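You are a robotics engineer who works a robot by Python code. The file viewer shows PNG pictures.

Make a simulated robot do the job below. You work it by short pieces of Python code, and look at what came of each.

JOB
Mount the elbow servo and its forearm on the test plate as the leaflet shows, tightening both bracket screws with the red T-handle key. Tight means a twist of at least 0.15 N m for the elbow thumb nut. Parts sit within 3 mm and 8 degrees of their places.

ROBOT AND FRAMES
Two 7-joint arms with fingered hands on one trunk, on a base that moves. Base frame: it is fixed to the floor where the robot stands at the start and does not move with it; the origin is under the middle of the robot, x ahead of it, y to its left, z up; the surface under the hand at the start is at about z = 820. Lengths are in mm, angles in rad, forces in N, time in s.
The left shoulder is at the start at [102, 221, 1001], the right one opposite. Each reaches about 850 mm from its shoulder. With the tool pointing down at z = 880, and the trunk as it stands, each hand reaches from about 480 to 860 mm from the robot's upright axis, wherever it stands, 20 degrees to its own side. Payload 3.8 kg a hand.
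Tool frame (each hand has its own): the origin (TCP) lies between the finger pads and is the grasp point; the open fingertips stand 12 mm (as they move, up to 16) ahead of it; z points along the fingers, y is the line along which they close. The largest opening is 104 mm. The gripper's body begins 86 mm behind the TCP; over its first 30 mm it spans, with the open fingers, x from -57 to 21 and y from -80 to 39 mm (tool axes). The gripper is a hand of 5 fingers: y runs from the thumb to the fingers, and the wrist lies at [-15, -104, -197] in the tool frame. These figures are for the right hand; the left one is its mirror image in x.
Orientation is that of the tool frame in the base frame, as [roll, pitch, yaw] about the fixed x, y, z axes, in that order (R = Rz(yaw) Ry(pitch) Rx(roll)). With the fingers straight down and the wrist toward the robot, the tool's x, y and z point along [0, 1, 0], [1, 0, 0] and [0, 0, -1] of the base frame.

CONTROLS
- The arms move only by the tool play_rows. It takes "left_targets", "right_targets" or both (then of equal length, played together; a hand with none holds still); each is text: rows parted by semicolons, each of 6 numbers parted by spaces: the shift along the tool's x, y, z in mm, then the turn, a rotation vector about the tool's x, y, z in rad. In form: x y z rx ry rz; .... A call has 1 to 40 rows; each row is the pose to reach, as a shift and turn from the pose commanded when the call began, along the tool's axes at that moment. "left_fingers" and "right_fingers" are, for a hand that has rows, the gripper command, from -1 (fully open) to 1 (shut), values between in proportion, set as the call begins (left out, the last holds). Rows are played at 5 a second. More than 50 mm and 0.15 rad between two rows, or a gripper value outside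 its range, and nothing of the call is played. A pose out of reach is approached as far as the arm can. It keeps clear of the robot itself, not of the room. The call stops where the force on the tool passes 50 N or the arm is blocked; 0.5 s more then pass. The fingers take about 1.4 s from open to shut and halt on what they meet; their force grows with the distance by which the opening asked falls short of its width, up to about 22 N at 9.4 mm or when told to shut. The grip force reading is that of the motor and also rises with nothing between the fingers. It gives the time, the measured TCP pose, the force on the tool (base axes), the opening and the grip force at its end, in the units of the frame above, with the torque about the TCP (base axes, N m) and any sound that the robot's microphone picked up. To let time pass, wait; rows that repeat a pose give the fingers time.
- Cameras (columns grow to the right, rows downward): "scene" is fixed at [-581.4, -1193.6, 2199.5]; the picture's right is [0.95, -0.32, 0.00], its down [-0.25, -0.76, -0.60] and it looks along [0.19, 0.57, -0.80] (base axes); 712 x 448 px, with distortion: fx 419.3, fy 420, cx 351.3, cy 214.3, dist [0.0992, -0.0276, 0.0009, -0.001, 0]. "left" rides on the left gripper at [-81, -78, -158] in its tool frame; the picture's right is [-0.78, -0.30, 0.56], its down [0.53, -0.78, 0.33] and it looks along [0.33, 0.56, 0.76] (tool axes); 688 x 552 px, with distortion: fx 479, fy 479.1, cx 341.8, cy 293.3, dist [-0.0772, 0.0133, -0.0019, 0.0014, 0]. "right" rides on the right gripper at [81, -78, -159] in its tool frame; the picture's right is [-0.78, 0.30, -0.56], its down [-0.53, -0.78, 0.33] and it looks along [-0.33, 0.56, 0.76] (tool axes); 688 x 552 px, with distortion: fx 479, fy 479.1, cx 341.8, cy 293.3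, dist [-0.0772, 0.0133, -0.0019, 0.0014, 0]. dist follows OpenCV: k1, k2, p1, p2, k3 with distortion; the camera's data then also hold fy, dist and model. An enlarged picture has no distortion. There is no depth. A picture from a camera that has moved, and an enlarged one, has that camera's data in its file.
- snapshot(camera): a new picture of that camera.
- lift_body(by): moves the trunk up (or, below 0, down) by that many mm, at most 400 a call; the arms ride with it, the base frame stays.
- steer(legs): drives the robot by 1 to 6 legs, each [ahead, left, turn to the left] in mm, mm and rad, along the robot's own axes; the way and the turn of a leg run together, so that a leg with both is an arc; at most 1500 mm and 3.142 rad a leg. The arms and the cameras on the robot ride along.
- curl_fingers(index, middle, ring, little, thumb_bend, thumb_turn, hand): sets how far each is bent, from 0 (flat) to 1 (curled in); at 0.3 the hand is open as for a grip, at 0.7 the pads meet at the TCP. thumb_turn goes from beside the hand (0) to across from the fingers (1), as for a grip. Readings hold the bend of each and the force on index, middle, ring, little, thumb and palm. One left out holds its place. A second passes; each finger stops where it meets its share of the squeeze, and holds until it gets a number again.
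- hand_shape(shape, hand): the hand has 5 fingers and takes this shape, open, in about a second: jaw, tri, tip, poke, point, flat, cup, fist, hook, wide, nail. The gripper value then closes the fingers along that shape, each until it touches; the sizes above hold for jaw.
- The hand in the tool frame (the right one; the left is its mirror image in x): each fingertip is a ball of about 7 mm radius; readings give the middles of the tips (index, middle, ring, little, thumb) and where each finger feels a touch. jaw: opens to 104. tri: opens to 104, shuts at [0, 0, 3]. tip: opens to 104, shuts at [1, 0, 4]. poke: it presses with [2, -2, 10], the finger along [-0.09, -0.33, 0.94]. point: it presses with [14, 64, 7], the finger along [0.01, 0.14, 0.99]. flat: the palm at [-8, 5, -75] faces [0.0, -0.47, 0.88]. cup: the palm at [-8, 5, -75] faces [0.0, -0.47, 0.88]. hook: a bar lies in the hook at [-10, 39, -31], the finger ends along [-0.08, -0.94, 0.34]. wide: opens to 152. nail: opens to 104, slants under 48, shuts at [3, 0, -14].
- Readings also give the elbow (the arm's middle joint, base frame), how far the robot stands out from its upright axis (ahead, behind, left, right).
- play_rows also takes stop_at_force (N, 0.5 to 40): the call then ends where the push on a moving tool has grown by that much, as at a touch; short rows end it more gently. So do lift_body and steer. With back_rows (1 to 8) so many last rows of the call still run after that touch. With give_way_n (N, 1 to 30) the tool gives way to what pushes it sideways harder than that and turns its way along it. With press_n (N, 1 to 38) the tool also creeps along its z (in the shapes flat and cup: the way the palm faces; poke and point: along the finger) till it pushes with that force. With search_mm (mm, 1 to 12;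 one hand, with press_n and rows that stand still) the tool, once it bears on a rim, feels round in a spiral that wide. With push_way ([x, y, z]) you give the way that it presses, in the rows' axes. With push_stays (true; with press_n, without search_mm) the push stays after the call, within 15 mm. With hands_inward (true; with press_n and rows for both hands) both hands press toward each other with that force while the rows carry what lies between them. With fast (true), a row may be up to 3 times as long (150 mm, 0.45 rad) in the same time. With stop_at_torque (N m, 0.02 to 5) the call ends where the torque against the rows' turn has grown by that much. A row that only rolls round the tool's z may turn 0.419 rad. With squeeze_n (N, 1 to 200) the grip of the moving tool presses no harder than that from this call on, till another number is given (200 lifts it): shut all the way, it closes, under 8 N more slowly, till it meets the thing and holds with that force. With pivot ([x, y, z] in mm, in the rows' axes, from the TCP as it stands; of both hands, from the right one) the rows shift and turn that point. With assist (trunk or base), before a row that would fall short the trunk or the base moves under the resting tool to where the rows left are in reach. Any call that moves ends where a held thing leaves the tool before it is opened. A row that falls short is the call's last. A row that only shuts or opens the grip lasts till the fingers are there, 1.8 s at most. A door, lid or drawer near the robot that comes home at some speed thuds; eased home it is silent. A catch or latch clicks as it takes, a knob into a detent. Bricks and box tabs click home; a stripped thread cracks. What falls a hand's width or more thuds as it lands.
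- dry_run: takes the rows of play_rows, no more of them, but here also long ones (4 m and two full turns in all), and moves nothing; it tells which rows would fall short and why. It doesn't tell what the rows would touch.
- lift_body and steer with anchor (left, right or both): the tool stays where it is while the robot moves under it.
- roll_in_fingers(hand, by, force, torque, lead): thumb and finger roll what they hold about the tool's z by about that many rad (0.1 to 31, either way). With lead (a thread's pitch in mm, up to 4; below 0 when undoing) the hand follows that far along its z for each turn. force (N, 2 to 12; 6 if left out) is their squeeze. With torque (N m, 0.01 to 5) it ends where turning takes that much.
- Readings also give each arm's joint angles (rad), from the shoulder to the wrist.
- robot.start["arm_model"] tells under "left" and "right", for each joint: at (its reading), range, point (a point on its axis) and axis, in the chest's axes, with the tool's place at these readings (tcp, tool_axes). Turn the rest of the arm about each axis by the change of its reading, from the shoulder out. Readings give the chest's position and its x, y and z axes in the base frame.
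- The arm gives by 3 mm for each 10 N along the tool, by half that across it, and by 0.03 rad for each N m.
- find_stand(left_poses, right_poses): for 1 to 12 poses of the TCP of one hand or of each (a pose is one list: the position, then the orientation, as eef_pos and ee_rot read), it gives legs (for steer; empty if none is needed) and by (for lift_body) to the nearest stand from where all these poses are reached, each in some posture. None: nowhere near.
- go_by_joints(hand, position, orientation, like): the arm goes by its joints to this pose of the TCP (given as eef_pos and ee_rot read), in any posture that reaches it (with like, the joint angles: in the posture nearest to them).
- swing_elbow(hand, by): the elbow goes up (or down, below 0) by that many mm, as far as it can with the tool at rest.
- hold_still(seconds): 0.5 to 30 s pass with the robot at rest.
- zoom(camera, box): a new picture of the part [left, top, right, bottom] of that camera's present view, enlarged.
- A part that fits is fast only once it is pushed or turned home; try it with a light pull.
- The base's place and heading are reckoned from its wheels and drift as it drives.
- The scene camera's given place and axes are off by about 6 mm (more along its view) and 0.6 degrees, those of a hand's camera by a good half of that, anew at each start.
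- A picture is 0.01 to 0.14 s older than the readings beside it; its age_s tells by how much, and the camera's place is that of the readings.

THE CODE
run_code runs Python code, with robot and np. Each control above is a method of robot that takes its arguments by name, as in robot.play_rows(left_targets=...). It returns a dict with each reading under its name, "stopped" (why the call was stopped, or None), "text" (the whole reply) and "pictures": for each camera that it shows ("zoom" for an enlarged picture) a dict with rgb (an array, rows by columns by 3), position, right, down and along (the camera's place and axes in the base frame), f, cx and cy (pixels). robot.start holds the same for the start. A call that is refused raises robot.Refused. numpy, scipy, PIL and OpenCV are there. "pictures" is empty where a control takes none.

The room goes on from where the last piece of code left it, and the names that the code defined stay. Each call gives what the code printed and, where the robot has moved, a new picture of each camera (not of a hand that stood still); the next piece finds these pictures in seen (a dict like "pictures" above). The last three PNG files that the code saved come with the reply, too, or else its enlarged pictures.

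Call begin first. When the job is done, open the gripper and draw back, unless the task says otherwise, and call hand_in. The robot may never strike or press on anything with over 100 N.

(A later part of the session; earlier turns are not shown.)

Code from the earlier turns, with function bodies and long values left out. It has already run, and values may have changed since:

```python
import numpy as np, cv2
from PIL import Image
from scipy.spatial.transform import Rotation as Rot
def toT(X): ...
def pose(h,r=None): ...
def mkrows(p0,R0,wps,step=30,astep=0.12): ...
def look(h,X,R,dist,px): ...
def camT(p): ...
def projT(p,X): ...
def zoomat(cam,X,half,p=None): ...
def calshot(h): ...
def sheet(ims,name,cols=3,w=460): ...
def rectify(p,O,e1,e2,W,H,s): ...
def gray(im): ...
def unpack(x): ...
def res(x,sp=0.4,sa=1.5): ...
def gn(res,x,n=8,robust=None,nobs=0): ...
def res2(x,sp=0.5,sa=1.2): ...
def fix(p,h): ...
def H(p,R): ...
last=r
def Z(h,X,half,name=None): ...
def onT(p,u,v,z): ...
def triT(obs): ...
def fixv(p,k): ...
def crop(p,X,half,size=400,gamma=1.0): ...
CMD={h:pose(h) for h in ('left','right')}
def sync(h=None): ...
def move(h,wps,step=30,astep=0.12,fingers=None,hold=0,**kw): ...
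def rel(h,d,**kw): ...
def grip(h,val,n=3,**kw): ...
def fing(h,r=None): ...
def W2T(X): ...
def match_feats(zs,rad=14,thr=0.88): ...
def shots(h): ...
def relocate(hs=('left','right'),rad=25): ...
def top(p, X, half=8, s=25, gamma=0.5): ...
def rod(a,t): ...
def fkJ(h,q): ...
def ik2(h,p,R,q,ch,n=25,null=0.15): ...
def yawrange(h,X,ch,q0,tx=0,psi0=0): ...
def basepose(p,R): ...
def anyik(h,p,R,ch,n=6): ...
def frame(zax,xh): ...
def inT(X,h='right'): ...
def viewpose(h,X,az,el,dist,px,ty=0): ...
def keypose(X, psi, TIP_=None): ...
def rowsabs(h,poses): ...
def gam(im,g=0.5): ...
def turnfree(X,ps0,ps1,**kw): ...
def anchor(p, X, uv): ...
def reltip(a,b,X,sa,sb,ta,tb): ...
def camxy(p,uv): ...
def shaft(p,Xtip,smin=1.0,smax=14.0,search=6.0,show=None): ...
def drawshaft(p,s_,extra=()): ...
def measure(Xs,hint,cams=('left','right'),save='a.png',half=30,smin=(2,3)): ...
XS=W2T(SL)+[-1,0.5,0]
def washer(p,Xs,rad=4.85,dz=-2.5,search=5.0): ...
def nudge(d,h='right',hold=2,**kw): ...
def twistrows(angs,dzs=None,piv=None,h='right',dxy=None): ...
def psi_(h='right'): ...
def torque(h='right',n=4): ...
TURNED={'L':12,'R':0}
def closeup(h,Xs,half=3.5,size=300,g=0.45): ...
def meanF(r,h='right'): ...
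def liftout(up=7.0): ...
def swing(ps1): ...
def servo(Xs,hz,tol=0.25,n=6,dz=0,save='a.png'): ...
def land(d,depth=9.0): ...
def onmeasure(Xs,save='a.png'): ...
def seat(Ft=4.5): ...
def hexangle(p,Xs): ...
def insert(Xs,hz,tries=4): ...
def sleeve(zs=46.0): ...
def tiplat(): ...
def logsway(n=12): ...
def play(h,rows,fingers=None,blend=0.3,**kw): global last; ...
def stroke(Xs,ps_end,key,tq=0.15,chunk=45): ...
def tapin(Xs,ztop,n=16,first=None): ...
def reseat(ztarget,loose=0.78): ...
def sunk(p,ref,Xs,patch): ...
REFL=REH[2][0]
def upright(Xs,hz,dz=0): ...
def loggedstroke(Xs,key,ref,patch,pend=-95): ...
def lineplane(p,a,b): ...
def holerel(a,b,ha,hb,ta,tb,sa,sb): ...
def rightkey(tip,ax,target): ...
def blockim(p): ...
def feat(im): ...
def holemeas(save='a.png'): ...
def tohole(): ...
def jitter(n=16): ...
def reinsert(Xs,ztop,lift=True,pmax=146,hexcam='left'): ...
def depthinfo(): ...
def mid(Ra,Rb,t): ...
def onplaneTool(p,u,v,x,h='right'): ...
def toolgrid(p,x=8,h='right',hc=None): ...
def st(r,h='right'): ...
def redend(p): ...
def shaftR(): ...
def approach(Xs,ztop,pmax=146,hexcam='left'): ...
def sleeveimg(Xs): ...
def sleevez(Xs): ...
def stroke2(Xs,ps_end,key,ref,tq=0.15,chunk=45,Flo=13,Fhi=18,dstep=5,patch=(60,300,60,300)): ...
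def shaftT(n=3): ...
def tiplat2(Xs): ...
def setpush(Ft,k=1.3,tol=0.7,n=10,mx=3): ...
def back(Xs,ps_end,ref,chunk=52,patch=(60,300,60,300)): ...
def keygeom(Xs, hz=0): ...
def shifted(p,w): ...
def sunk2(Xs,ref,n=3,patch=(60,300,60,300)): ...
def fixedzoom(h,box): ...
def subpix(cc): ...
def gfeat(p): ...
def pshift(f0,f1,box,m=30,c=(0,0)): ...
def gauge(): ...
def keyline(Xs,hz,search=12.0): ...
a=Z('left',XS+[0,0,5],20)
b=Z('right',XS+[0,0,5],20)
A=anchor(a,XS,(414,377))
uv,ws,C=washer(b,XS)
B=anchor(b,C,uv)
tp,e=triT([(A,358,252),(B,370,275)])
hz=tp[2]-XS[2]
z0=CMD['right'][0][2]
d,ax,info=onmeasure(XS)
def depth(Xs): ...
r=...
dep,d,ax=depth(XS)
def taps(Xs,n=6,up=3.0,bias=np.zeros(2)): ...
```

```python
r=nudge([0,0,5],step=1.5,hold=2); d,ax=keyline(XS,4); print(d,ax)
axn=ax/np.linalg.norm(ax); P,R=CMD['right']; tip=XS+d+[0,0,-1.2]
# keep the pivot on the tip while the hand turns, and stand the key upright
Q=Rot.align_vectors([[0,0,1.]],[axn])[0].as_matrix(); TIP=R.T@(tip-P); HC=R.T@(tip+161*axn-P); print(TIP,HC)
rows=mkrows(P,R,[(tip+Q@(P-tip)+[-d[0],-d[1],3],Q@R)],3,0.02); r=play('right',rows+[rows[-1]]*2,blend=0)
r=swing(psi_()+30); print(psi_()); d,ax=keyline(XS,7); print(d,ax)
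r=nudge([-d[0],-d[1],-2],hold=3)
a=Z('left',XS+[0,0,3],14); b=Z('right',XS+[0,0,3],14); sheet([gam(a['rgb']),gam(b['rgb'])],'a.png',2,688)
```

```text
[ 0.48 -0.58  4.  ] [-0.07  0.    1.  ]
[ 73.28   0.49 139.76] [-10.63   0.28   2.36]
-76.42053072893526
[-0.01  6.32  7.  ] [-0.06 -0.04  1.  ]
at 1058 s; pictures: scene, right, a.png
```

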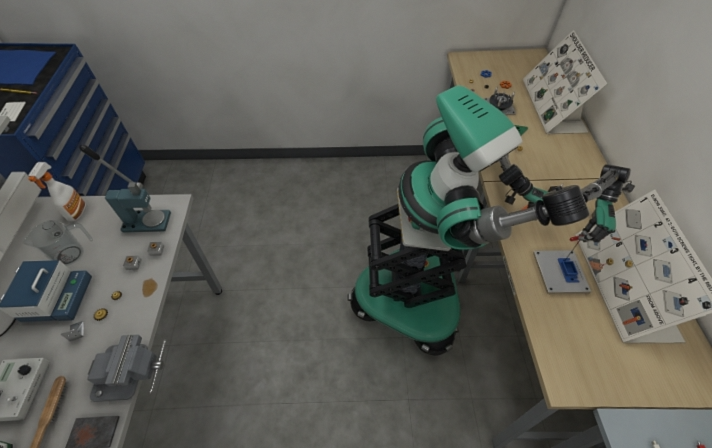

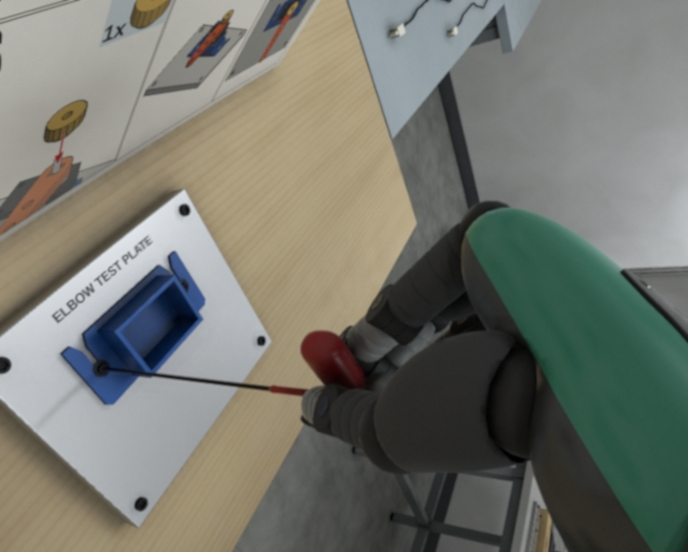

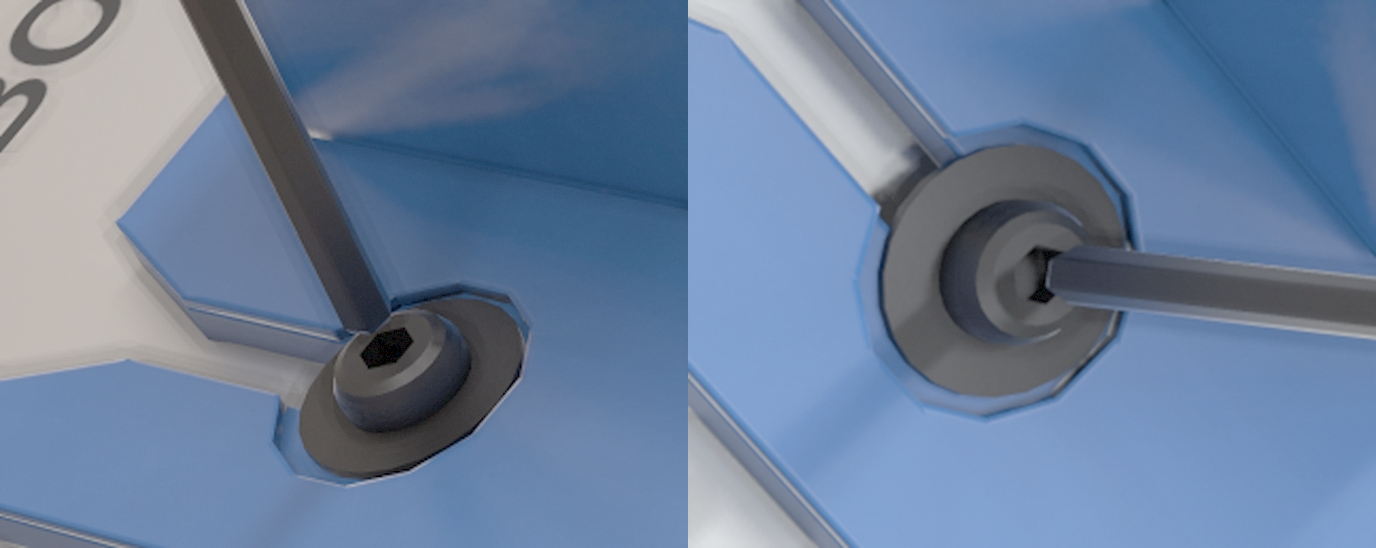

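```python
print(pose('right')[1]@np.array([0,0,1]),CMD['right'][1]@np.array([0,0,1]),last['right_joint angles'])
r=nudge([0,0,-2.5],hold=0)
print(taps(XS,n=3)); st(last)
```

```text
[-0.46 -0.09 -0.88] [-0.46 -0.09 -0.88] [2.642, 0.283, -2.424, 1.538, 2.096, -1.902, 1.899]
 tap 0 from [-0.07  0.05] to [0.94 0.21] depth 0.1 down 2.6 True [-0.61  0.96  0.4 ]
 tap 1 from [-0.28  0.25] to [-1.02  0.12] depth 0.3 down 2.1 True [0.14 0.88 1.6 ]
 tap 2 from [-1.12 -0.69] to [-0.56 -0.14] depth 0.2 down 2.0 True [-0.22  0.04  1.8 ]
False
[0.64, 0.78, 0.7, 0.62, 0.7, 1.0] [8.2, 9.7, 1.0, 0.0, 6.4, 0.1] F [-0.22  0.04  1.8 ] [[1.5, 4.7, -4.0], [-5.9, -1.8, -8.0], [-26.3, 3.7, 2.9], None, [1.4, -4.8, -1.5]]
at 1074 s; pictures: scene, a.png
```

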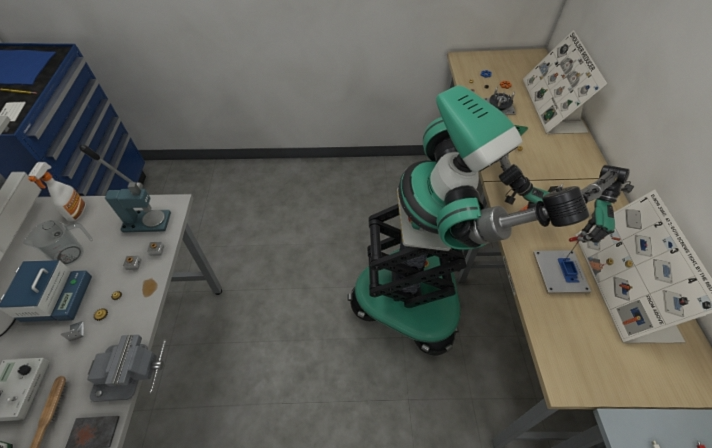

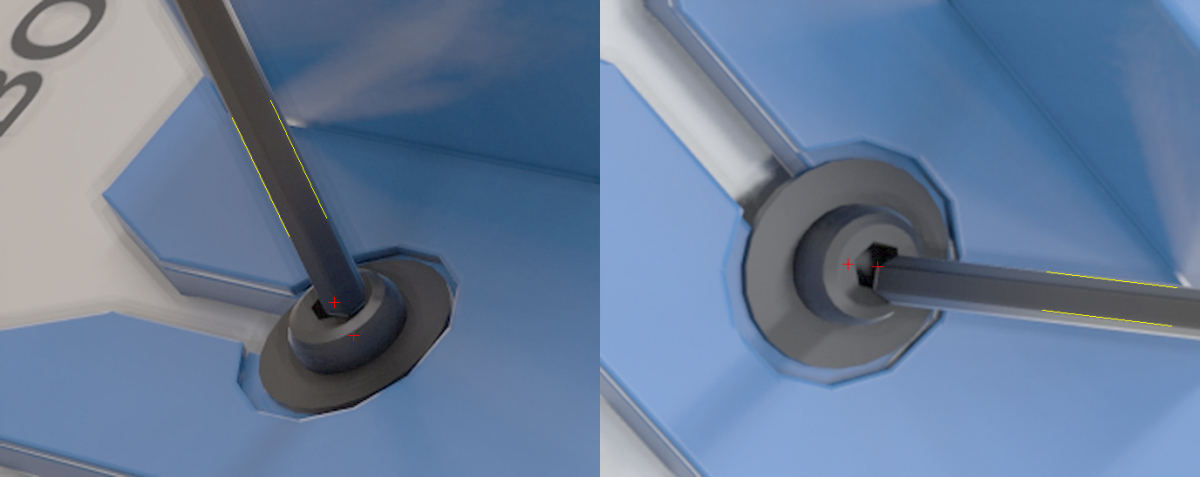

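```python
r=nudge([0,0,8],step=2,hold=2)
upright(XS,6.5); print(pose('right')[1]@np.array([0,0,1]),psi_()); d,ax=keyline(XS,6.5); print(d,ax)
a=Z('left',XS+[0,0,4],16); b=Z('right',XS+[0,0,4],16); sheet([gam(a['rgb']),gam(b['rgb'])],'b.png',2,688)
```

```text
keyline [ 0.42 -0.11  6.5 ] [-0.069, -0.043, 1.0] [0.17, 0.73, 0.31, 0.59]
[-0.52 -0.13 -0.84] -76.30655972476757
[0.87 0.29 6.5 ] [-0.01 -0.    1.  ]
at 1077 s; pictures: scene, right, b.png
```

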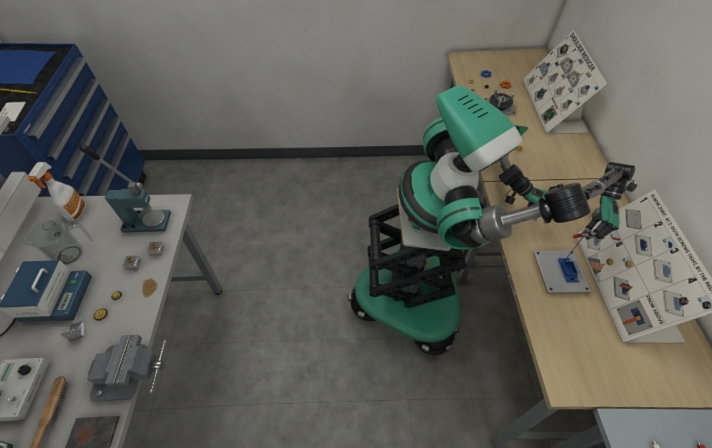

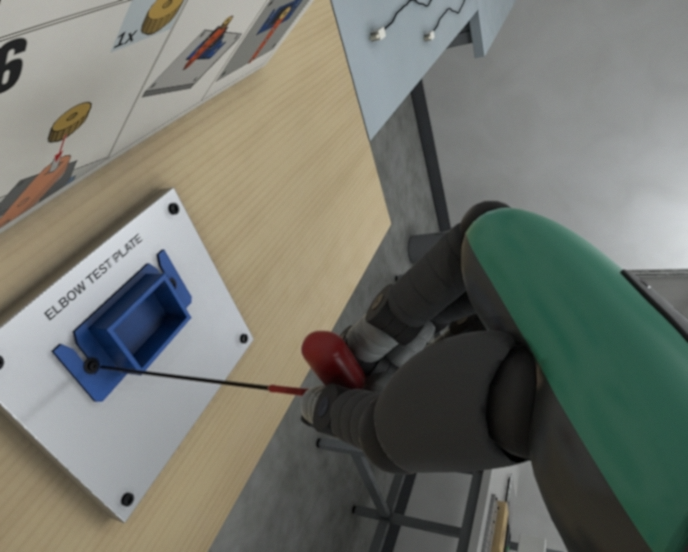

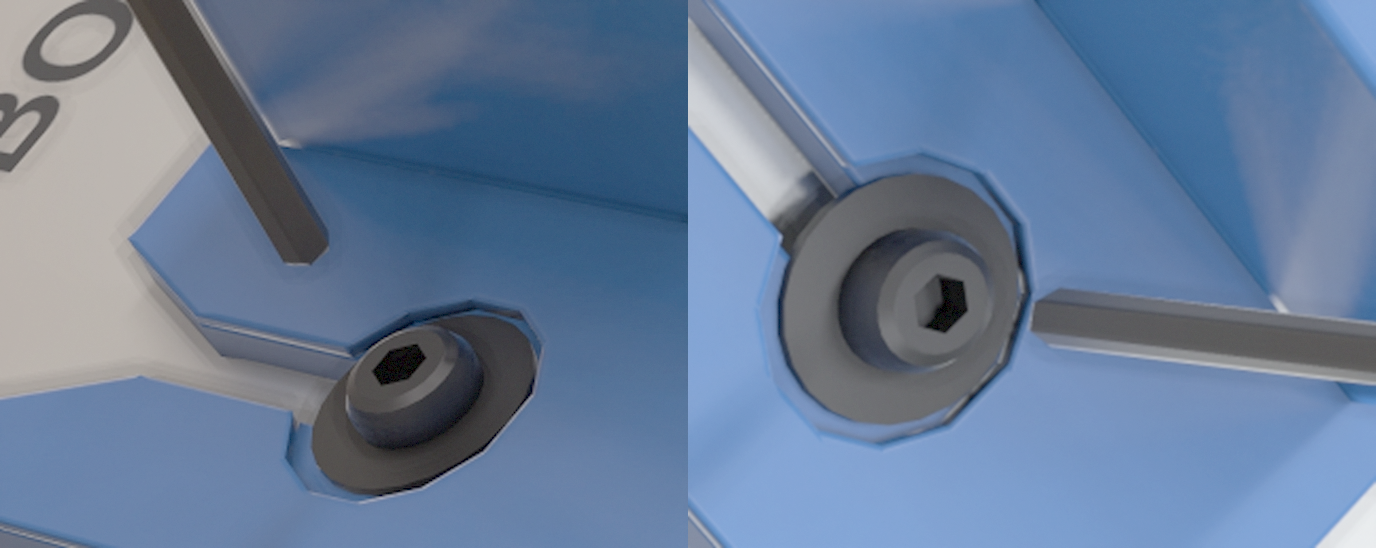

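```python
def taps(Xs,n=6,up=4.0,first_up=None,hz=3.0):
    bias=np.zeros(2)
    for i in range(n):
        nudge([0,0,up if (i or first_up is None) else first_up],step=1,hold=3); z0=CMD['right'][0][2]; hist=[]
        for j in range(6):
            d,ax,info,_=measure(Xs,np.array([0,0,hz]),smin=(2,5),half=26,save=None); e=d[:2]-bias; hist.append(np.round(d[:2],1).tolist())
            if min(x[0] for x in info)<0.45 or min(x[1] for x in info)<0.08 or np.hypot(*e)>6: print('lost',d,info); return False
            if np.hypot(*e)<0.2: break
            g=1.0 if np.hypot(*e)>1 else 0.7; nudge([-e[0]*g,-e[1]*g,0],hold=3)
        r=nudge([0,0,-up-4],step=0.7,hold=0,stop_at_force=1.2); dep,_,ax=depth(Xs); d2,_,info=onmeasure(Xs)
        print(' tap',i,hist,'to',d2[:2],'depth %.1f'%dep,'down %.1f'%(z0-CMD['right'][0][2]),bool(r['stopped']),meanF(r))
        if dep>1.0 and np.hypot(*d2[:2])<0.7: return True
        if np.hypot(*d2[:2])<1.5: bias-=0.4*(d2[:2]-d[:2]+bias)
    return False
print(taps(XS,n=5,first_up=-4)); st(last)
```

```text
tap 0 [[1.0, 0.4], [0.4, 0.4], [-0.2, -0.6], [-0.3, -0.5], [0.0, 0.4], [0.0, 0.4]] to [-0.16 -0.04] depth 0.2 down 5.2 True [-0.11 -0.98  0.2 ]
 tap 1 [[0.7, -0.1], [0.0, -0.1], [-0.0, -0.1], [0.4, 0.9], [0.4, 0.9], [-0.1, -0.1]] to [-0.09 -0.04] depth 0.3 down 5.0 True [0.46 0.88 0.8 ]
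 tap 2 [[-0.1, 0.1]] to [-0.03  0.13] depth 0.3 down 4.9 True [0.56 1.22 1.5 ]
 tap 3 [[0.7, 0.4], [0.7, 0.4], [-0.1, 0.5], [-0.0, 0.4], [0.2, -0.6], [-0.0, 0.4]] to [0.14 0.02] depth 2.0 down 3.9 True [-0.44  0.07  1.5 ]
True
[0.64, 0.78, 0.7, 0.62, 0.7, 1.0] [8.4, 9.4, 1.0, 0.1, 6.3, 0.0] F [-0.44  0.07  1.5 ] [[1.5, 6.2, -4.6], [-6.9, -2.4, -7.4], [-26.8, 4.1, 3.3], None, [1.3, -5.7, -1.8]]
at 1108 s; pictures: scene, right, a.png
```

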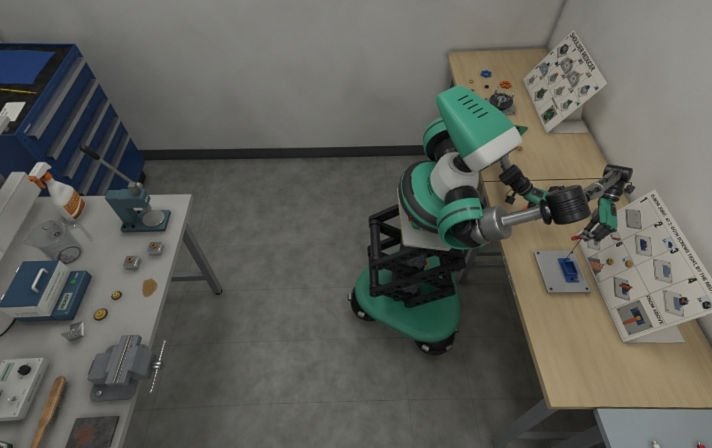

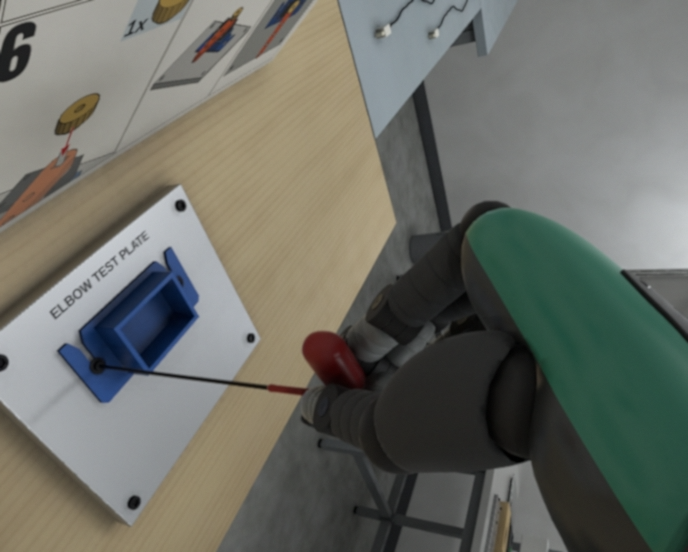

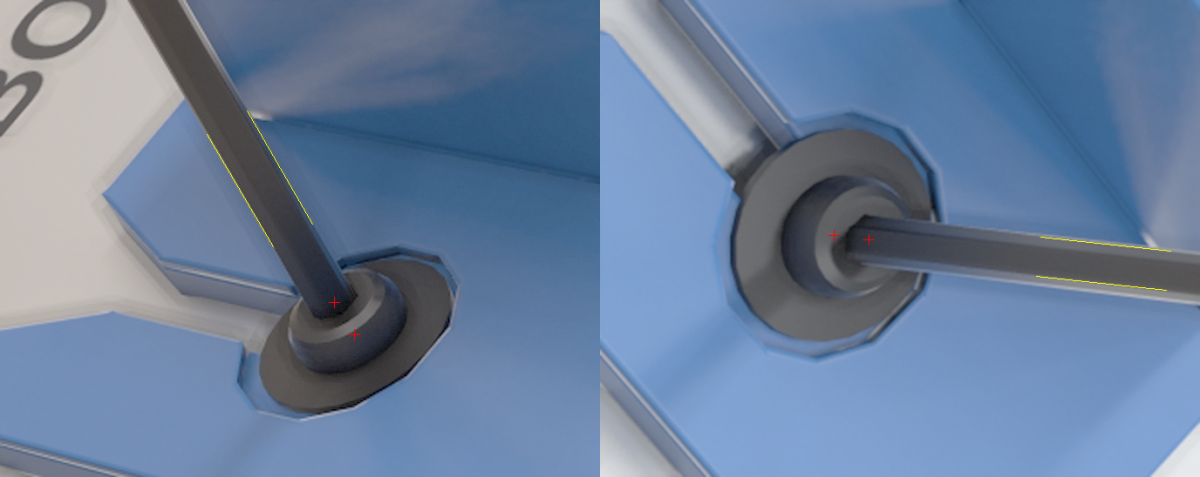

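```python
setpush(5)
def rock(ang,piv=(1,0,-3),axis=(0,1,0)):
    P,R=CMD['right']; c=P+R@np.array(piv,float); out=[]
    for a in np.linspace(0,ang,4)[1:].tolist()+[ang]*2:
        R2=R@Rot.from_rotvec(np.radians(a)*np.array(axis,float)).as_matrix(); out.append((c-R2@np.array(piv,float),R2))
    return play('right',rowsabs('right',out),blend=0)
for i in range(4):
    r=rock(5.5); dep,d,ax=depth(XS); print('tilt %.1f'%np.degrees(np.arccos(-CMD['right'][1][2,2])),'depth %.1f'%dep,d[:2],ax[:2],end=' '); st(r)
    if dep<1.2 or np.hypot(*d[:2])>1: break
    if not 4<meanF(r)[2]<8: setpush(6)
print(gauge())
```

```text
push 5.7 z 990.3 [ 0.1  -0.06] [7.7, 11.0, 1.2, 0.1, 6.2, 0.0]
tilt 27.0 depth 1.9 [ 0.2  -0.09] [-0.02  0.  ] [0.65, 0.79, 0.67, 0.62, 0.7, 1.0] [4.5, 11.7, 0.1, 0.0, 7.3, 0.1] F [-0.07  0.24  5.65] [[2.5, 6.2, -2.6], [-7.8, -1.5, -10.2], None, None, [1.5, -6.1, -1.1]]
tilt 21.5 depth 1.9 [ 0.2  -0.12] [-0.02  0.  ] [0.64, 0.79, 0.68, 0.62, 0.7, 1.0] [5.3, 10.3, 0.3, 0.1, 7.8, 0.0] F [-0.29  0.09  5.7 ] [[1.8, 5.8, -6.0], [-7.2, -0.5, -11.0], [-24.8, 4.4, 1.0], None, [1.3, -6.1, -2.0]]
tilt 16.0 depth 1.9 [ 0.15 -0.09] [-0.02 -0.  ] [0.64, 0.79, 0.69, 0.62, 0.7, 1.0] [5.4, 13.6, 2.0, 0.0, 6.2, 0.0] F [-0.67 -0.2   6.81] [[2.6, 6.5, -3.1], [-8.9, -1.4, -9.8], [-27.2, 4.0, 1.2], None, [0.0, -4.9, -1.8]]
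tilt 10.5 depth 1.9 [ 0.2  -0.17] [-0.03  0.01] [0.64, 0.79, 0.68, 0.62, 0.7, 1.0] [6.8, 12.2, 0.3, 0.0, 7.4, 0.0] F [-0.56  0.    7.41] [[1.2, 8.4, -5.2], [-9.2, -2.3, -11.3], [-27.3, 2.4, 0.9], None, [1.3, -5.3, -1.3]]
(-0.051, 0.98)
at 1116 s; pictures: scene, right, 3223_zoom.png, 3225_zoom.png, 3226_zoom.png
```

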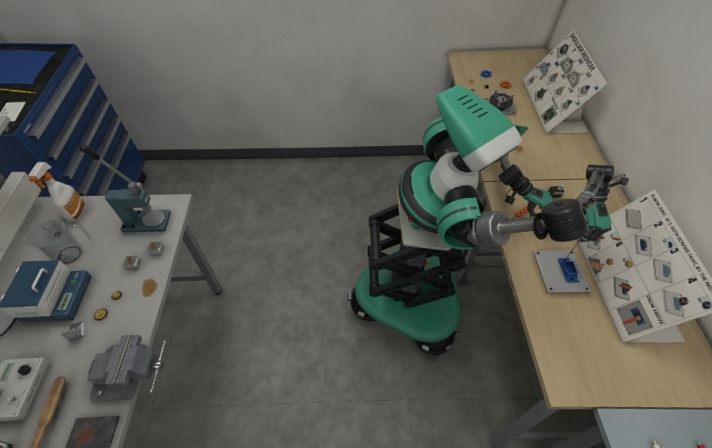

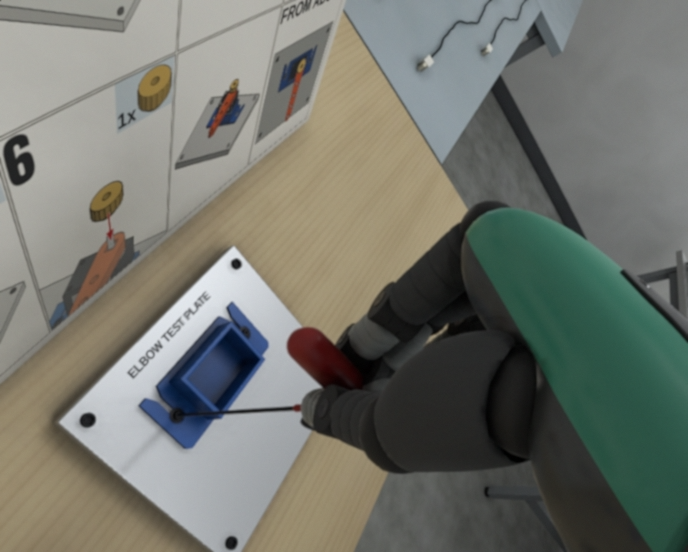

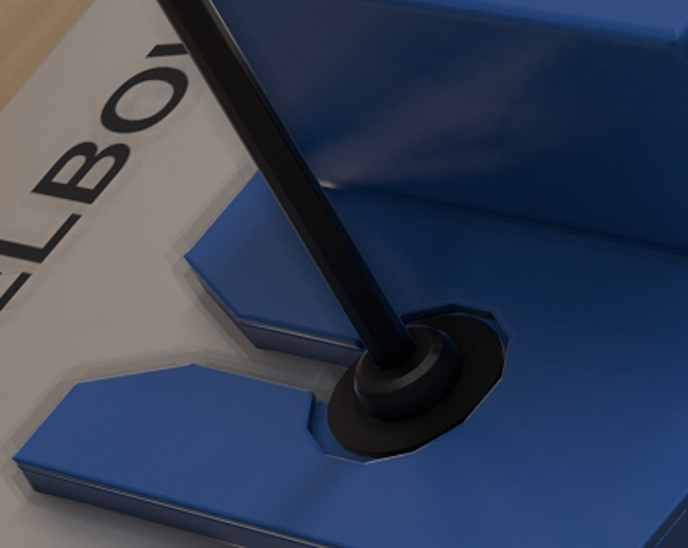

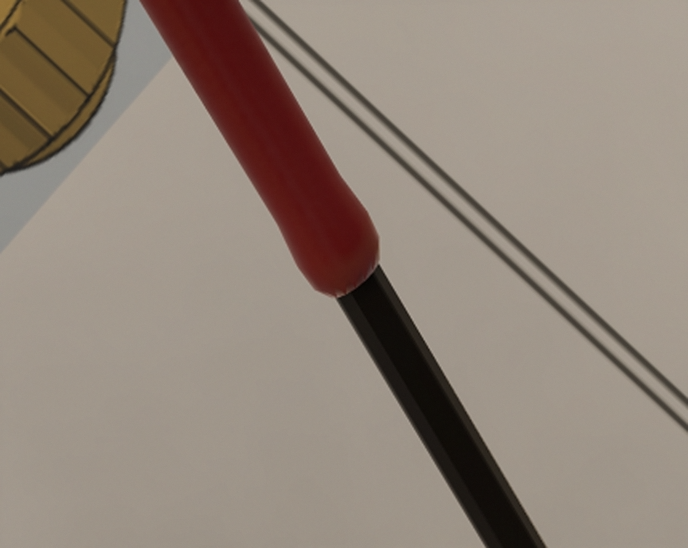

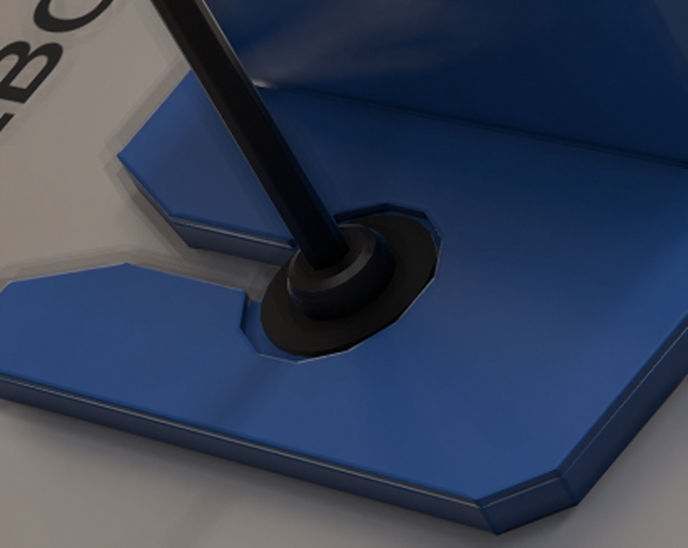

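```python
def trueup(Xs):
    global HC
    d,ax=keyline(Xs,0)
    if np.hypot(*d[:2])<2 and np.hypot(*ax[:2])<0.1:
        nudge([-ax[0]*160,-ax[1]*160,0],step=1.5,hold=3); d,ax=keyline(Xs,0)
        P,R=CMD['right']; HC=R.T@(Xs+[ax[0]*160,ax[1]*160,159]-pose('right')[0]*[1,1,0]-P*[0,0,1]); print(' trueup',d[:2],ax[:2],HC)
def back(Xs,ps_end,chunk=52,g=gauge):
    while psi_()<ps_end-1:
        ps=psi_(); da=min(chunk,ps_end-ps); n=int(np.ceil(da/7.5)); angs=list(np.linspace(0,da,n+1)[1:])+[da]*2
        r=play('right',twistrows(angs),blend=0); F=meanF(r); lat=tiplat2(Xs)
        print(' back psi %.0f'%psi_(),'F',F,'g',g(),'lat %.2f'%lat,last['right_finger forces'],r['stopped'] or '')
        if r['stopped'] or abs(lat)>0.8: return False
        if F[2]<1.5: nudge([0,0,-0.7],hold=0)
        if F[2]>3.2: nudge([0,0,0.7],hold=0)
    return True
def stroke2(Xs,ps_end,key,tq=0.15,chunk=45,Flo=13,Fhi=18,dstep=5,g=gauge):
    while psi_()>ps_end+1:
        ps=psi_(); da=min(chunk,ps-ps_end); n=int(np.ceil(da/dstep)); angs=list(-np.linspace(0,da,n+1)[1:])
        r=play('right',twistrows(angs),blend=0,stop_at_torque=tq); st_=r['stopped']; Tm=toT(r['right_wrist_torque'])[2]
        Tz,F=shaftT(); TURNED[key]+=ps-psi_(); lat=tiplat2(Xs)
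        print(' psi %.0f'%psi_(),'Tz %.3f (%.2f)'%(Tz,Tm),'F',F,'g',g(),'lat %.2f'%lat,last['right_finger forces'],st_ or '')
        if st_: return 'stop'
        if abs(lat)>0.8: return 'out'
        if F[2]<Flo: nudge([0,0,-1],hold=0)
        if F[2]>Fhi: nudge([0,0,1],hold=0)
    return 'end'
trueup(XS); setpush(2.3)
if back(XS,150):
    setpush(15); print(gauge()); print(stroke2(XS,-100,'L',Flo=13.5,Fhi=17)); st(last)
sheet([gam(Z(h,XS+[0,0,2],14)['rgb']) for h in ('left','right')],'a.png',2,600)
```

```text
trueup [ 0.23 -0.18] [-0. -0.] [-12.03  -1.04  -7.1 ]
 push 1.7 z 992.5 [-0.27  0.33] [7.4, 9.5, 1.0, 0.1, 7.1, 0.1]
 back psi -24 F [ 0.09 -0.2   3.42] g (-0.017, 0.95) lat 0.08 [7.4, 11.3, 0.8, 0.1, 7.0, 0.0] 
 back psi 28 F [ 0.11 -0.36  1.18] g (0.005, 0.95) lat -0.05 [7.5, 9.9, 1.0, 0.1, 7.0, 0.0] 
 back psi 80 F [ 0.46 -0.27  2.32] g (0.004, 0.96) lat 0.27 [7.7, 10.3, 1.0, 0.0, 6.8, 0.1] 
 back psi 132 F [0.4  0.19 4.17] g (-0.066, 0.97) lat 0.30 [7.3, 11.3, 1.2, 0.0, 7.0, 0.0] 
 back psi 150 F [0.14 0.39 4.01] g (-0.036, 0.97) lat -0.10 [7.5, 11.3, 1.1, 0.0, 6.7, 0.1] 
 push 14.5 z 985.3 [ 0.05 -0.25] [6.6, 15.1, 1.0, 0.0, 7.2, 0.0]
(-0.11, 0.97)
 psi 105 Tz 0.032 (0.04) F [-0.07 -0.22 12.22] g (-0.102, 0.96) lat -0.15 [4.4, 14.5, 2.1, 0.0, 6.7, 0.0] 
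 psi 60 Tz 0.003 (0.04) F [ 0.01  0.04 14.19] g (-0.094, 0.96) lat -0.08 [4.7, 16.7, 1.4, 0.1, 6.4, 0.0] 
 psi 15 Tz 0.027 (0.05) F [-0.1   0.19 14.01] g (-0.118, 0.97) lat 0.18 [3.9, 17.7, 1.6, 0.0, 7.4, 0.1] 
 psi -30 Tz 0.010 (0.01) F [-0.02  0.01 13.92] g (-0.072, 0.97) lat -0.05 [4.7, 17.9, 1.2, 0.0, 6.9, 0.1] 
 psi -75 Tz 0.025 (0.05) F [ 0.3   0.21 14.64] g (-0.088, 0.97) lat -0.02 [4.5, 17.5, 1.3, 0.1, 6.9, 0.1] 
 psi -100 Tz -0.006 (-0.02) F [ 0.36 -0.07 16.29] g (-0.116, 0.97) lat -0.25 [4.3, 19.6, 1.2, 0.0, 7.0, 0.0] 
end
[0.64, 0.8, 0.7, 0.62, 0.7, 1.0] [4.3, 19.6, 1.2, 0.0, 7.0, 0.0] F [ 0.7   0.17 16.33] [[2.8, 6.3, -4.4], [-8.8, -2.3, -12.3], [-26.5, 0.6, -1.3], None, [1.1, -5.8, -1.7]]
at 1156 s; pictures: scene, right, a.png
```

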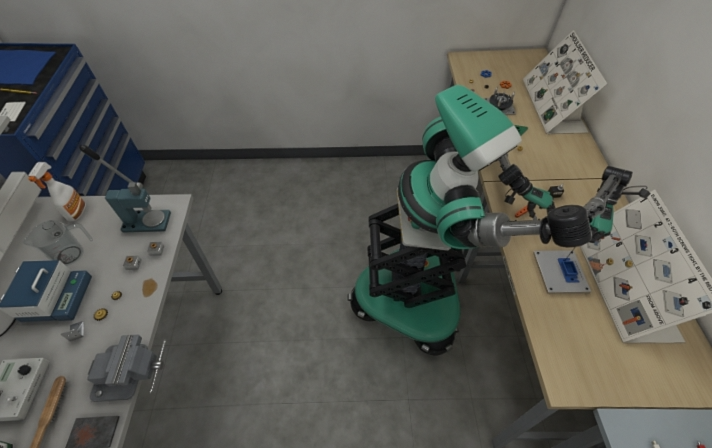

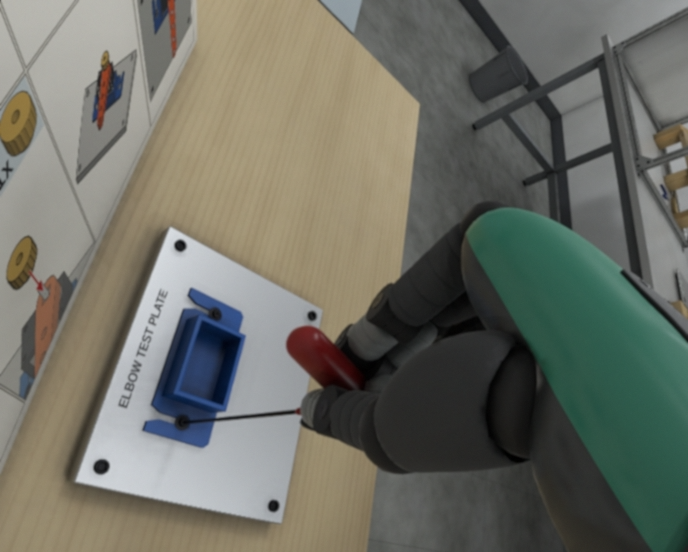

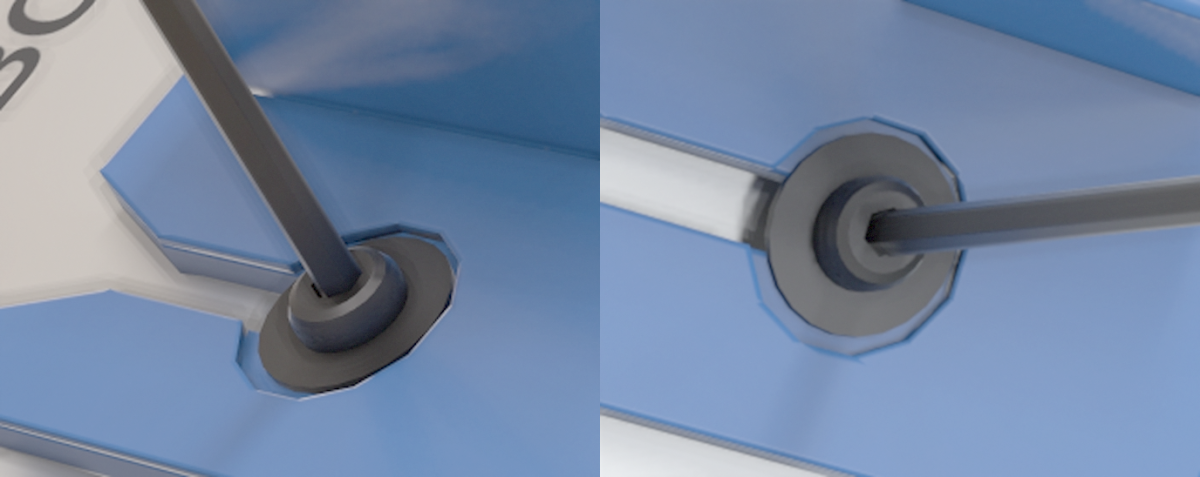

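```python
setpush(2.3)
if back(XS,5):
    setpush(18); st(last)
    for i in range(6):
        r=nudge([0,0,-1.0],step=1,hold=4); print(round(CMD['right'][0][2],1),end=' '); st(r)
        if meanF(r)[2]>23.5 or np.hypot(*meanF(r)[:2])>2.5 or r['right_finger forces'][4]<4: break
    print(gauge(),last['right_fingertips'])
```

```text
push 2.9 z 992.3 [-0.35 -0.05] [4.9, 12.7, 1.5, 0.0, 6.5, 0.0]
 back psi -48 F [ 0.06 -0.24  3.61] g (-0.034, 0.96) lat 0.18 [5.2, 12.3, 1.5, 0.0, 6.4, 0.0] 
 back psi 4 F [-0.46  0.18  2.52] g (-0.051, 0.95) lat 0.25 [4.5, 11.9, 0.0, 0.1, 6.4, 0.0] 
 back psi 5 F [-0.16 -0.94  3.05] g (-0.022, 0.93) lat 0.30 [4.4, 12.0, 0.1, 0.0, 6.5, 0.0] 
 push 17.5 z 981.4 [-0.3   0.47] [3.5, 16.1, 0.1, 0.1, 7.0, 0.1]
[0.65, 0.8, 0.69, 0.62, 0.7, 1.0] [3.5, 16.1, 0.1, 0.1, 7.0, 0.1] F [-0.3   0.47 17.47] [[3.1, 6.9, -3.5], [-9.4, -3.1, -13.0], None, None, [0.8, -5.4, -2.0]]
980.4 [0.65, 0.8, 0.69, 0.62, 0.7, 1.0] [3.3, 17.7, 0.1, 0.1, 7.0, 0.0] F [-0.32  0.79 18.81] [[3.4, 6.0, -3.8], [-9.2, -3.3, -12.9], None, None, [0.0, -6.4, -2.2]]
979.4 [0.65, 0.8, 0.69, 0.62, 0.7, 1.0] [3.2, 19.1, 0.0, 0.1, 7.2, 0.0] F [-0.61  1.13 20.07] [[2.5, 5.7, -4.0], [-8.7, -3.3, -13.2], None, None, [1.7, -5.7, -2.8]]
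978.4 [0.65, 0.81, 0.69, 0.62, 0.7, 1.0] [2.8, 20.6, 0.0, 0.0, 7.5, 0.0] F [-0.35  0.96 22.09] [[3.0, 5.2, -4.6], [-9.7, -3.4, -13.7], None, None, [0.3, -6.2, -3.3]]
977.4 [0.65, 0.81, 0.69, 0.62, 0.7, 1.0] [2.8, 21.1, 0.0, 0.0, 7.6, 0.0] F [-0.12  0.97 22.54] [[3.7, 5.1, -5.5], [-9.6, -3.0, -13.6], None, None, [1.4, -6.1, -2.6]]
976.4 [0.64, 0.81, 0.69, 0.62, 0.7, 1.0] [11.7, 16.7, 0.1, 0.0, 8.9, 0.1] F [ 0.06  0.96 22.63] [[3.2, 6.1, -11.0], [-8.7, -1.1, -14.9], None, None, [2.9, -6.9, -4.7]]
975.4 [0.64, 0.81, 0.69, 0.62, 0.7, 1.0] [11.5, 18.4, 0.0, 0.0, 9.2, 0.0] F [ 0.18  1.29 23.72] [[3.0, 6.5, -11.3], [-9.1, -0.6, -15.1], None, None, [2.0, -6.7, -4.8]]
(-0.146, 0.98) [[0.8, 7.1, 4.7], [-10.2, -11.3, -19.8], [-26.8, 9.5, -0.8], [-43.0, 19.7, -12.2], [3.6, -9.7, 5.1]]
at 1181 s; pictures: scene, right, 3333_zoom.png, 3334_zoom.png, 3347_zoom.png
```

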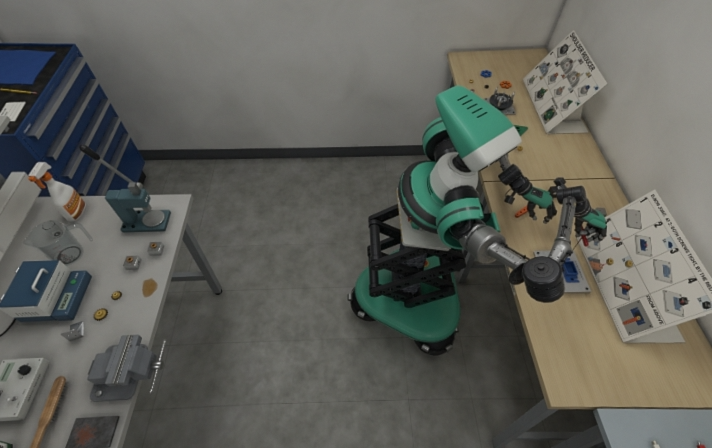

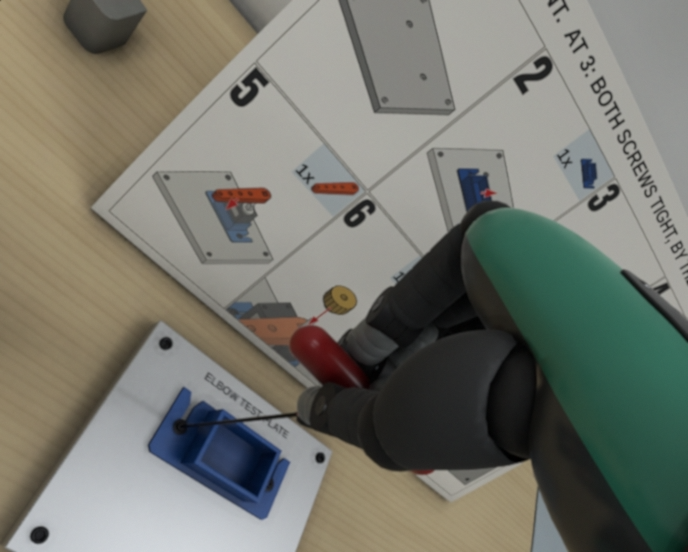

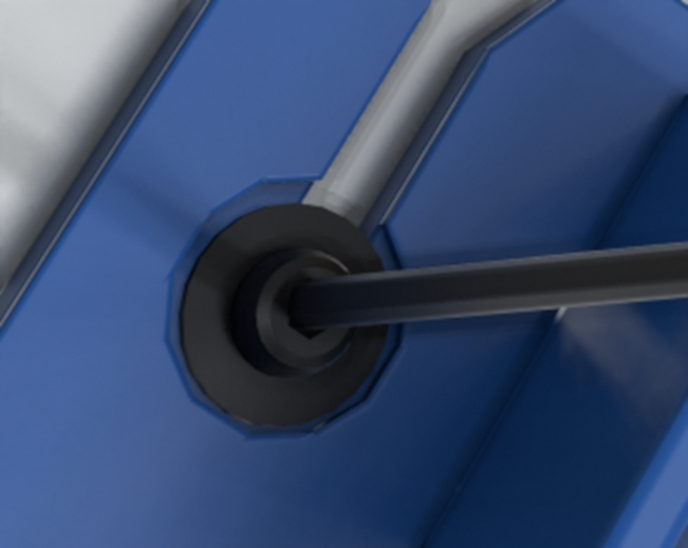

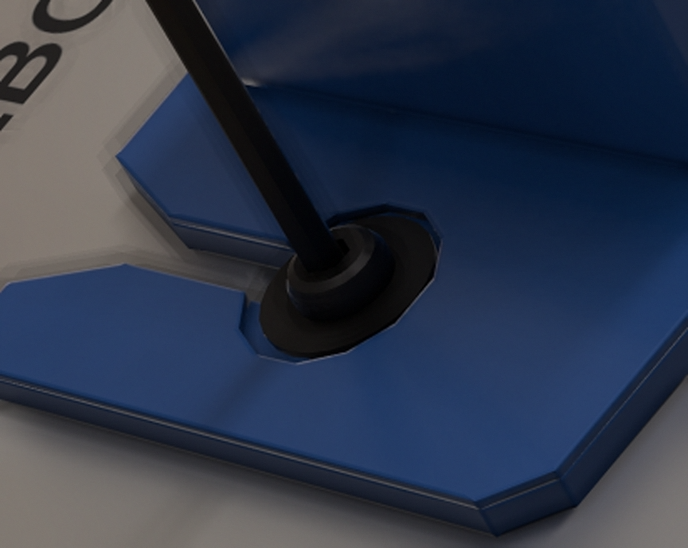

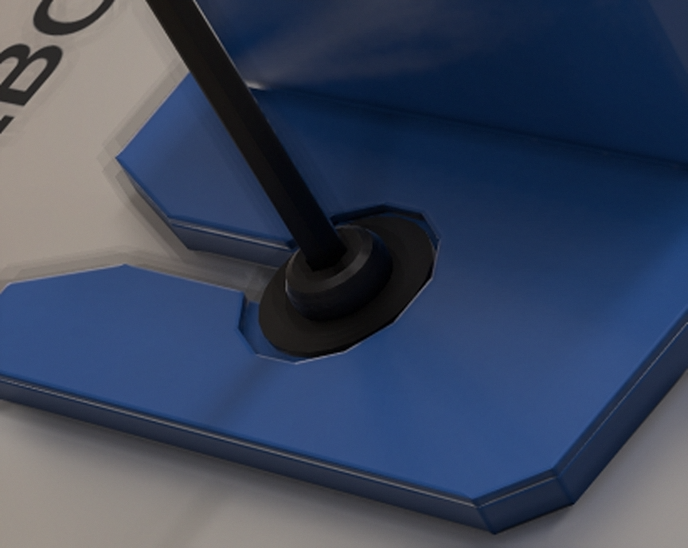

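```python
print(shaftT(5))
print(stroke2(XS,-100,'L',Flo=22,Fhi=26,chunk=21,dstep=3,tq=0.2)); st(last); print(shaftT(6))
sheet([gam(Z(h,XS+[0,0,2],14)['rgb']) for h in ('left','right')],'a.png',2,600)
```

```text
(np.float64(-0.006776325029107209), array([-0.1 ,  1.24, 23.68]))
 psi -16 Tz 0.047 (0.06) F [ 0.25  0.75 23.18] g (-0.167, 0.98) lat 0.03 [8.4, 22.8, 0.4, 0.1, 9.9, 0.1] 
 psi -37 Tz 0.050 (0.04) F [ 0.13  0.55 22.4 ] g (-0.154, 0.97) lat -0.09 [3.0, 25.5, 0.1, 0.0, 8.3, 0.0] 
 psi -58 Tz 0.051 (0.05) F [ 0.61  0.77 22.73] g (-0.153, 0.98) lat -0.24 [2.7, 26.5, 0.0, 0.0, 8.5, 0.1] 
 psi -79 Tz 0.061 (0.09) F [ 0.7   0.47 23.34] g (-0.139, 0.96) lat -0.19 [2.6, 27.3, 0.0, 0.0, 8.2, 0.1] 
 psi -100 Tz 0.046 (0.05) F [ 0.75  0.39 22.34] g (-0.16, 0.97) lat -0.01 [2.3, 27.5, 0.0, 0.0, 8.7, 0.0] 
end
[0.71, 0.82, 0.69, 0.62, 0.7, 1.0] [2.3, 27.5, 0.0, 0.0, 8.7, 0.0] F [ 0.76  0.55 22.48] [[1.8, 1.3, -5.1], [-9.0, -1.9, -16.9], None, None, [3.4, -8.3, -6.9]]
(np.float64(0.08991827691255434), array([ 0.66,  0.14, 22.31]))
at 1203 s; pictures: scene, right, a.png
```

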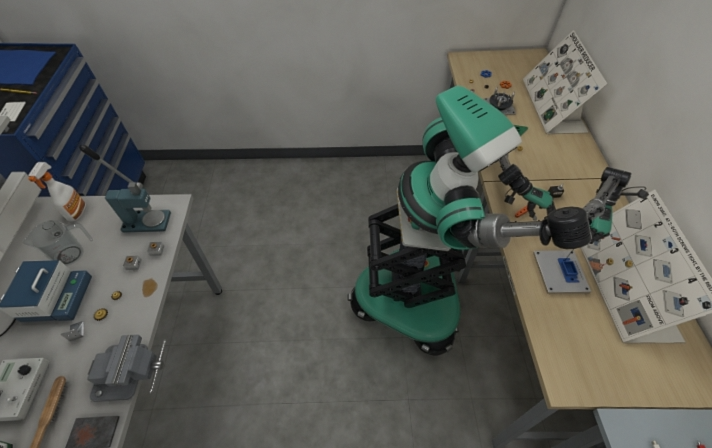

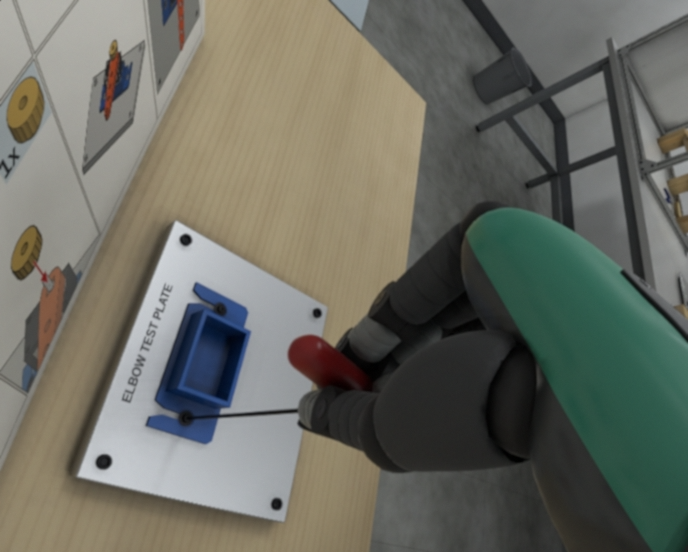

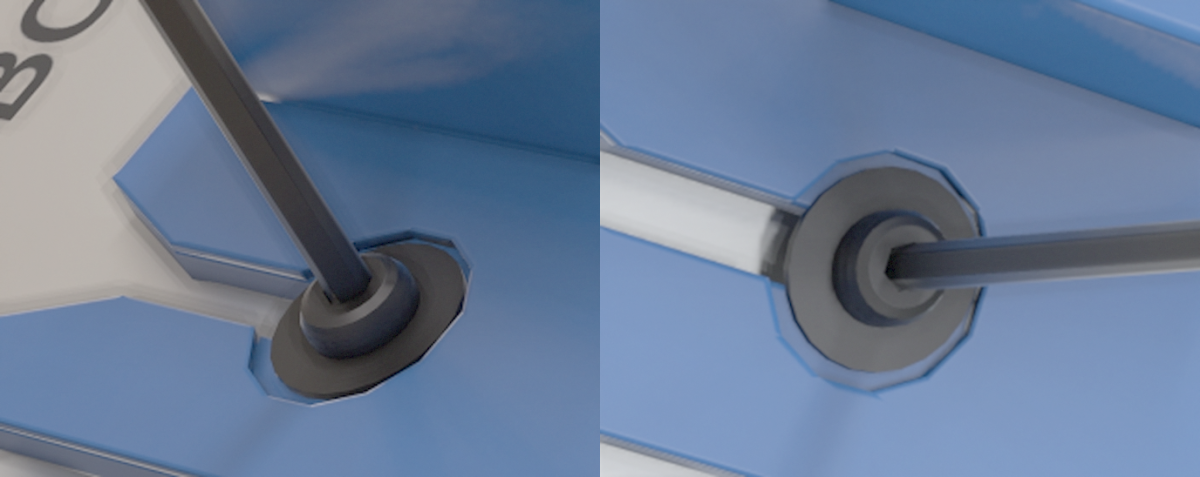

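```python
setpush(12); setpush(2.5)
r=play('right',twistrows([5,10,15,20,25,25,25]),blend=0); print(psi_(),meanF(r)); setpush(4)
for i in range(4):
    r=rock(-5.0); dep,d,ax=depth(XS); print('tilt %.1f'%np.degrees(np.arccos(-CMD['right'][1][2,2])),'depth %.1f'%dep,d[:2],ax[:2],end=' '); st(r)
    if dep<1.2 or np.hypot(*d[:2])>1: break
    if not 2.5<meanF(r)[2]<7: setpush(4)
r=nudge([0,0,26],step=2,hold=3); st(r)
print('hex',hexangle(Z('left',XS+[0,0,1],24),XS),sunk2(XS,REFL),gauge())
a=Z('left',XS+[0,0,50],110); Image.fromarray(gam(a['rgb'])).save('a.png')
b=Z('right',XS+[0,0,45],100); Image.fromarray(gam(b['rgb'])).save('b.png')
```

```text
push 11.9 z 981.9 [0.14 0.5 ] [3.5, 19.9, 0.0, 0.1, 7.6, 0.0]
 push 1.9 z 987.1 [-0.3  -0.03] [6.9, 10.0, 0.0, 0.0, 8.8, 0.1]
-74.99999999999999 [-0.48  0.15  2.83]
 push 3.4 z 987.1 [-0.42  0.09] [5.3, 12.5, 0.0, 0.0, 8.5, 0.1]
tilt 15.5 depth 2.5 [ 0.09 -0.15] [0.01 0.01] [0.69, 0.81, 0.69, 0.62, 0.7, 1.0] [5.0, 9.2, 0.0, 0.0, 7.8, 0.0] F [0.24 0.31 3.11] [[2.6, 4.3, -6.3], [-9.0, -3.3, -15.3], None, None, [1.6, -7.1, -5.0]]
tilt 20.5 depth 2.3 [ 0.1  -0.29] [0.01 0.02] [0.69, 0.81, 0.69, 0.62, 0.7, 1.0] [4.8, 8.2, 0.1, 0.0, 7.6, 0.1] F [0.51 0.45 3.14] [[1.3, 4.1, -5.9], [-8.6, -2.5, -14.2], None, None, [1.9, -6.8, -5.0]]
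tilt 25.5 depth 2.4 [-0.05 -0.26] [0.01 0.01] [0.67, 0.8, 0.69, 0.62, 0.7, 1.0] [6.9, 12.0, 0.0, 0.1, 7.7, 0.0] F [-0.08  0.62  4.23] [[2.8, 5.0, -10.4], [-7.9, -3.7, -13.3], None, None, [2.0, -6.9, -5.2]]
tilt 30.5 depth 2.5 [-0.1  -0.13] [0.01 0.01] [0.67, 0.8, 0.69, 0.62, 0.7, 1.0] [6.9, 14.1, 0.0, 0.0, 8.3, 0.1] F [0.2  0.27 6.13] [[2.3, 3.9, -3.7], [-8.1, -4.3, -12.8], None, None, [2.1, -8.6, -5.3]]
[0.65, 0.79, 0.69, 0.62, 0.7, 1.0] [9.7, 11.4, 0.0, 0.0, 6.3, 0.0] F [ 0.17 -0.    0.19] [[0.4, 5.4, -2.0], [-6.9, -3.5, -9.5], None, None, [1.5, -5.9, -3.6]]
hex (np.float64(30.57240095028034), np.float64(3.9775), np.complex128(0.01-0.02j)) [1.15 1.14 1.19] (-0.033, 0.99)
at 1221 s; pictures: scene, right, a.png, b.png
```

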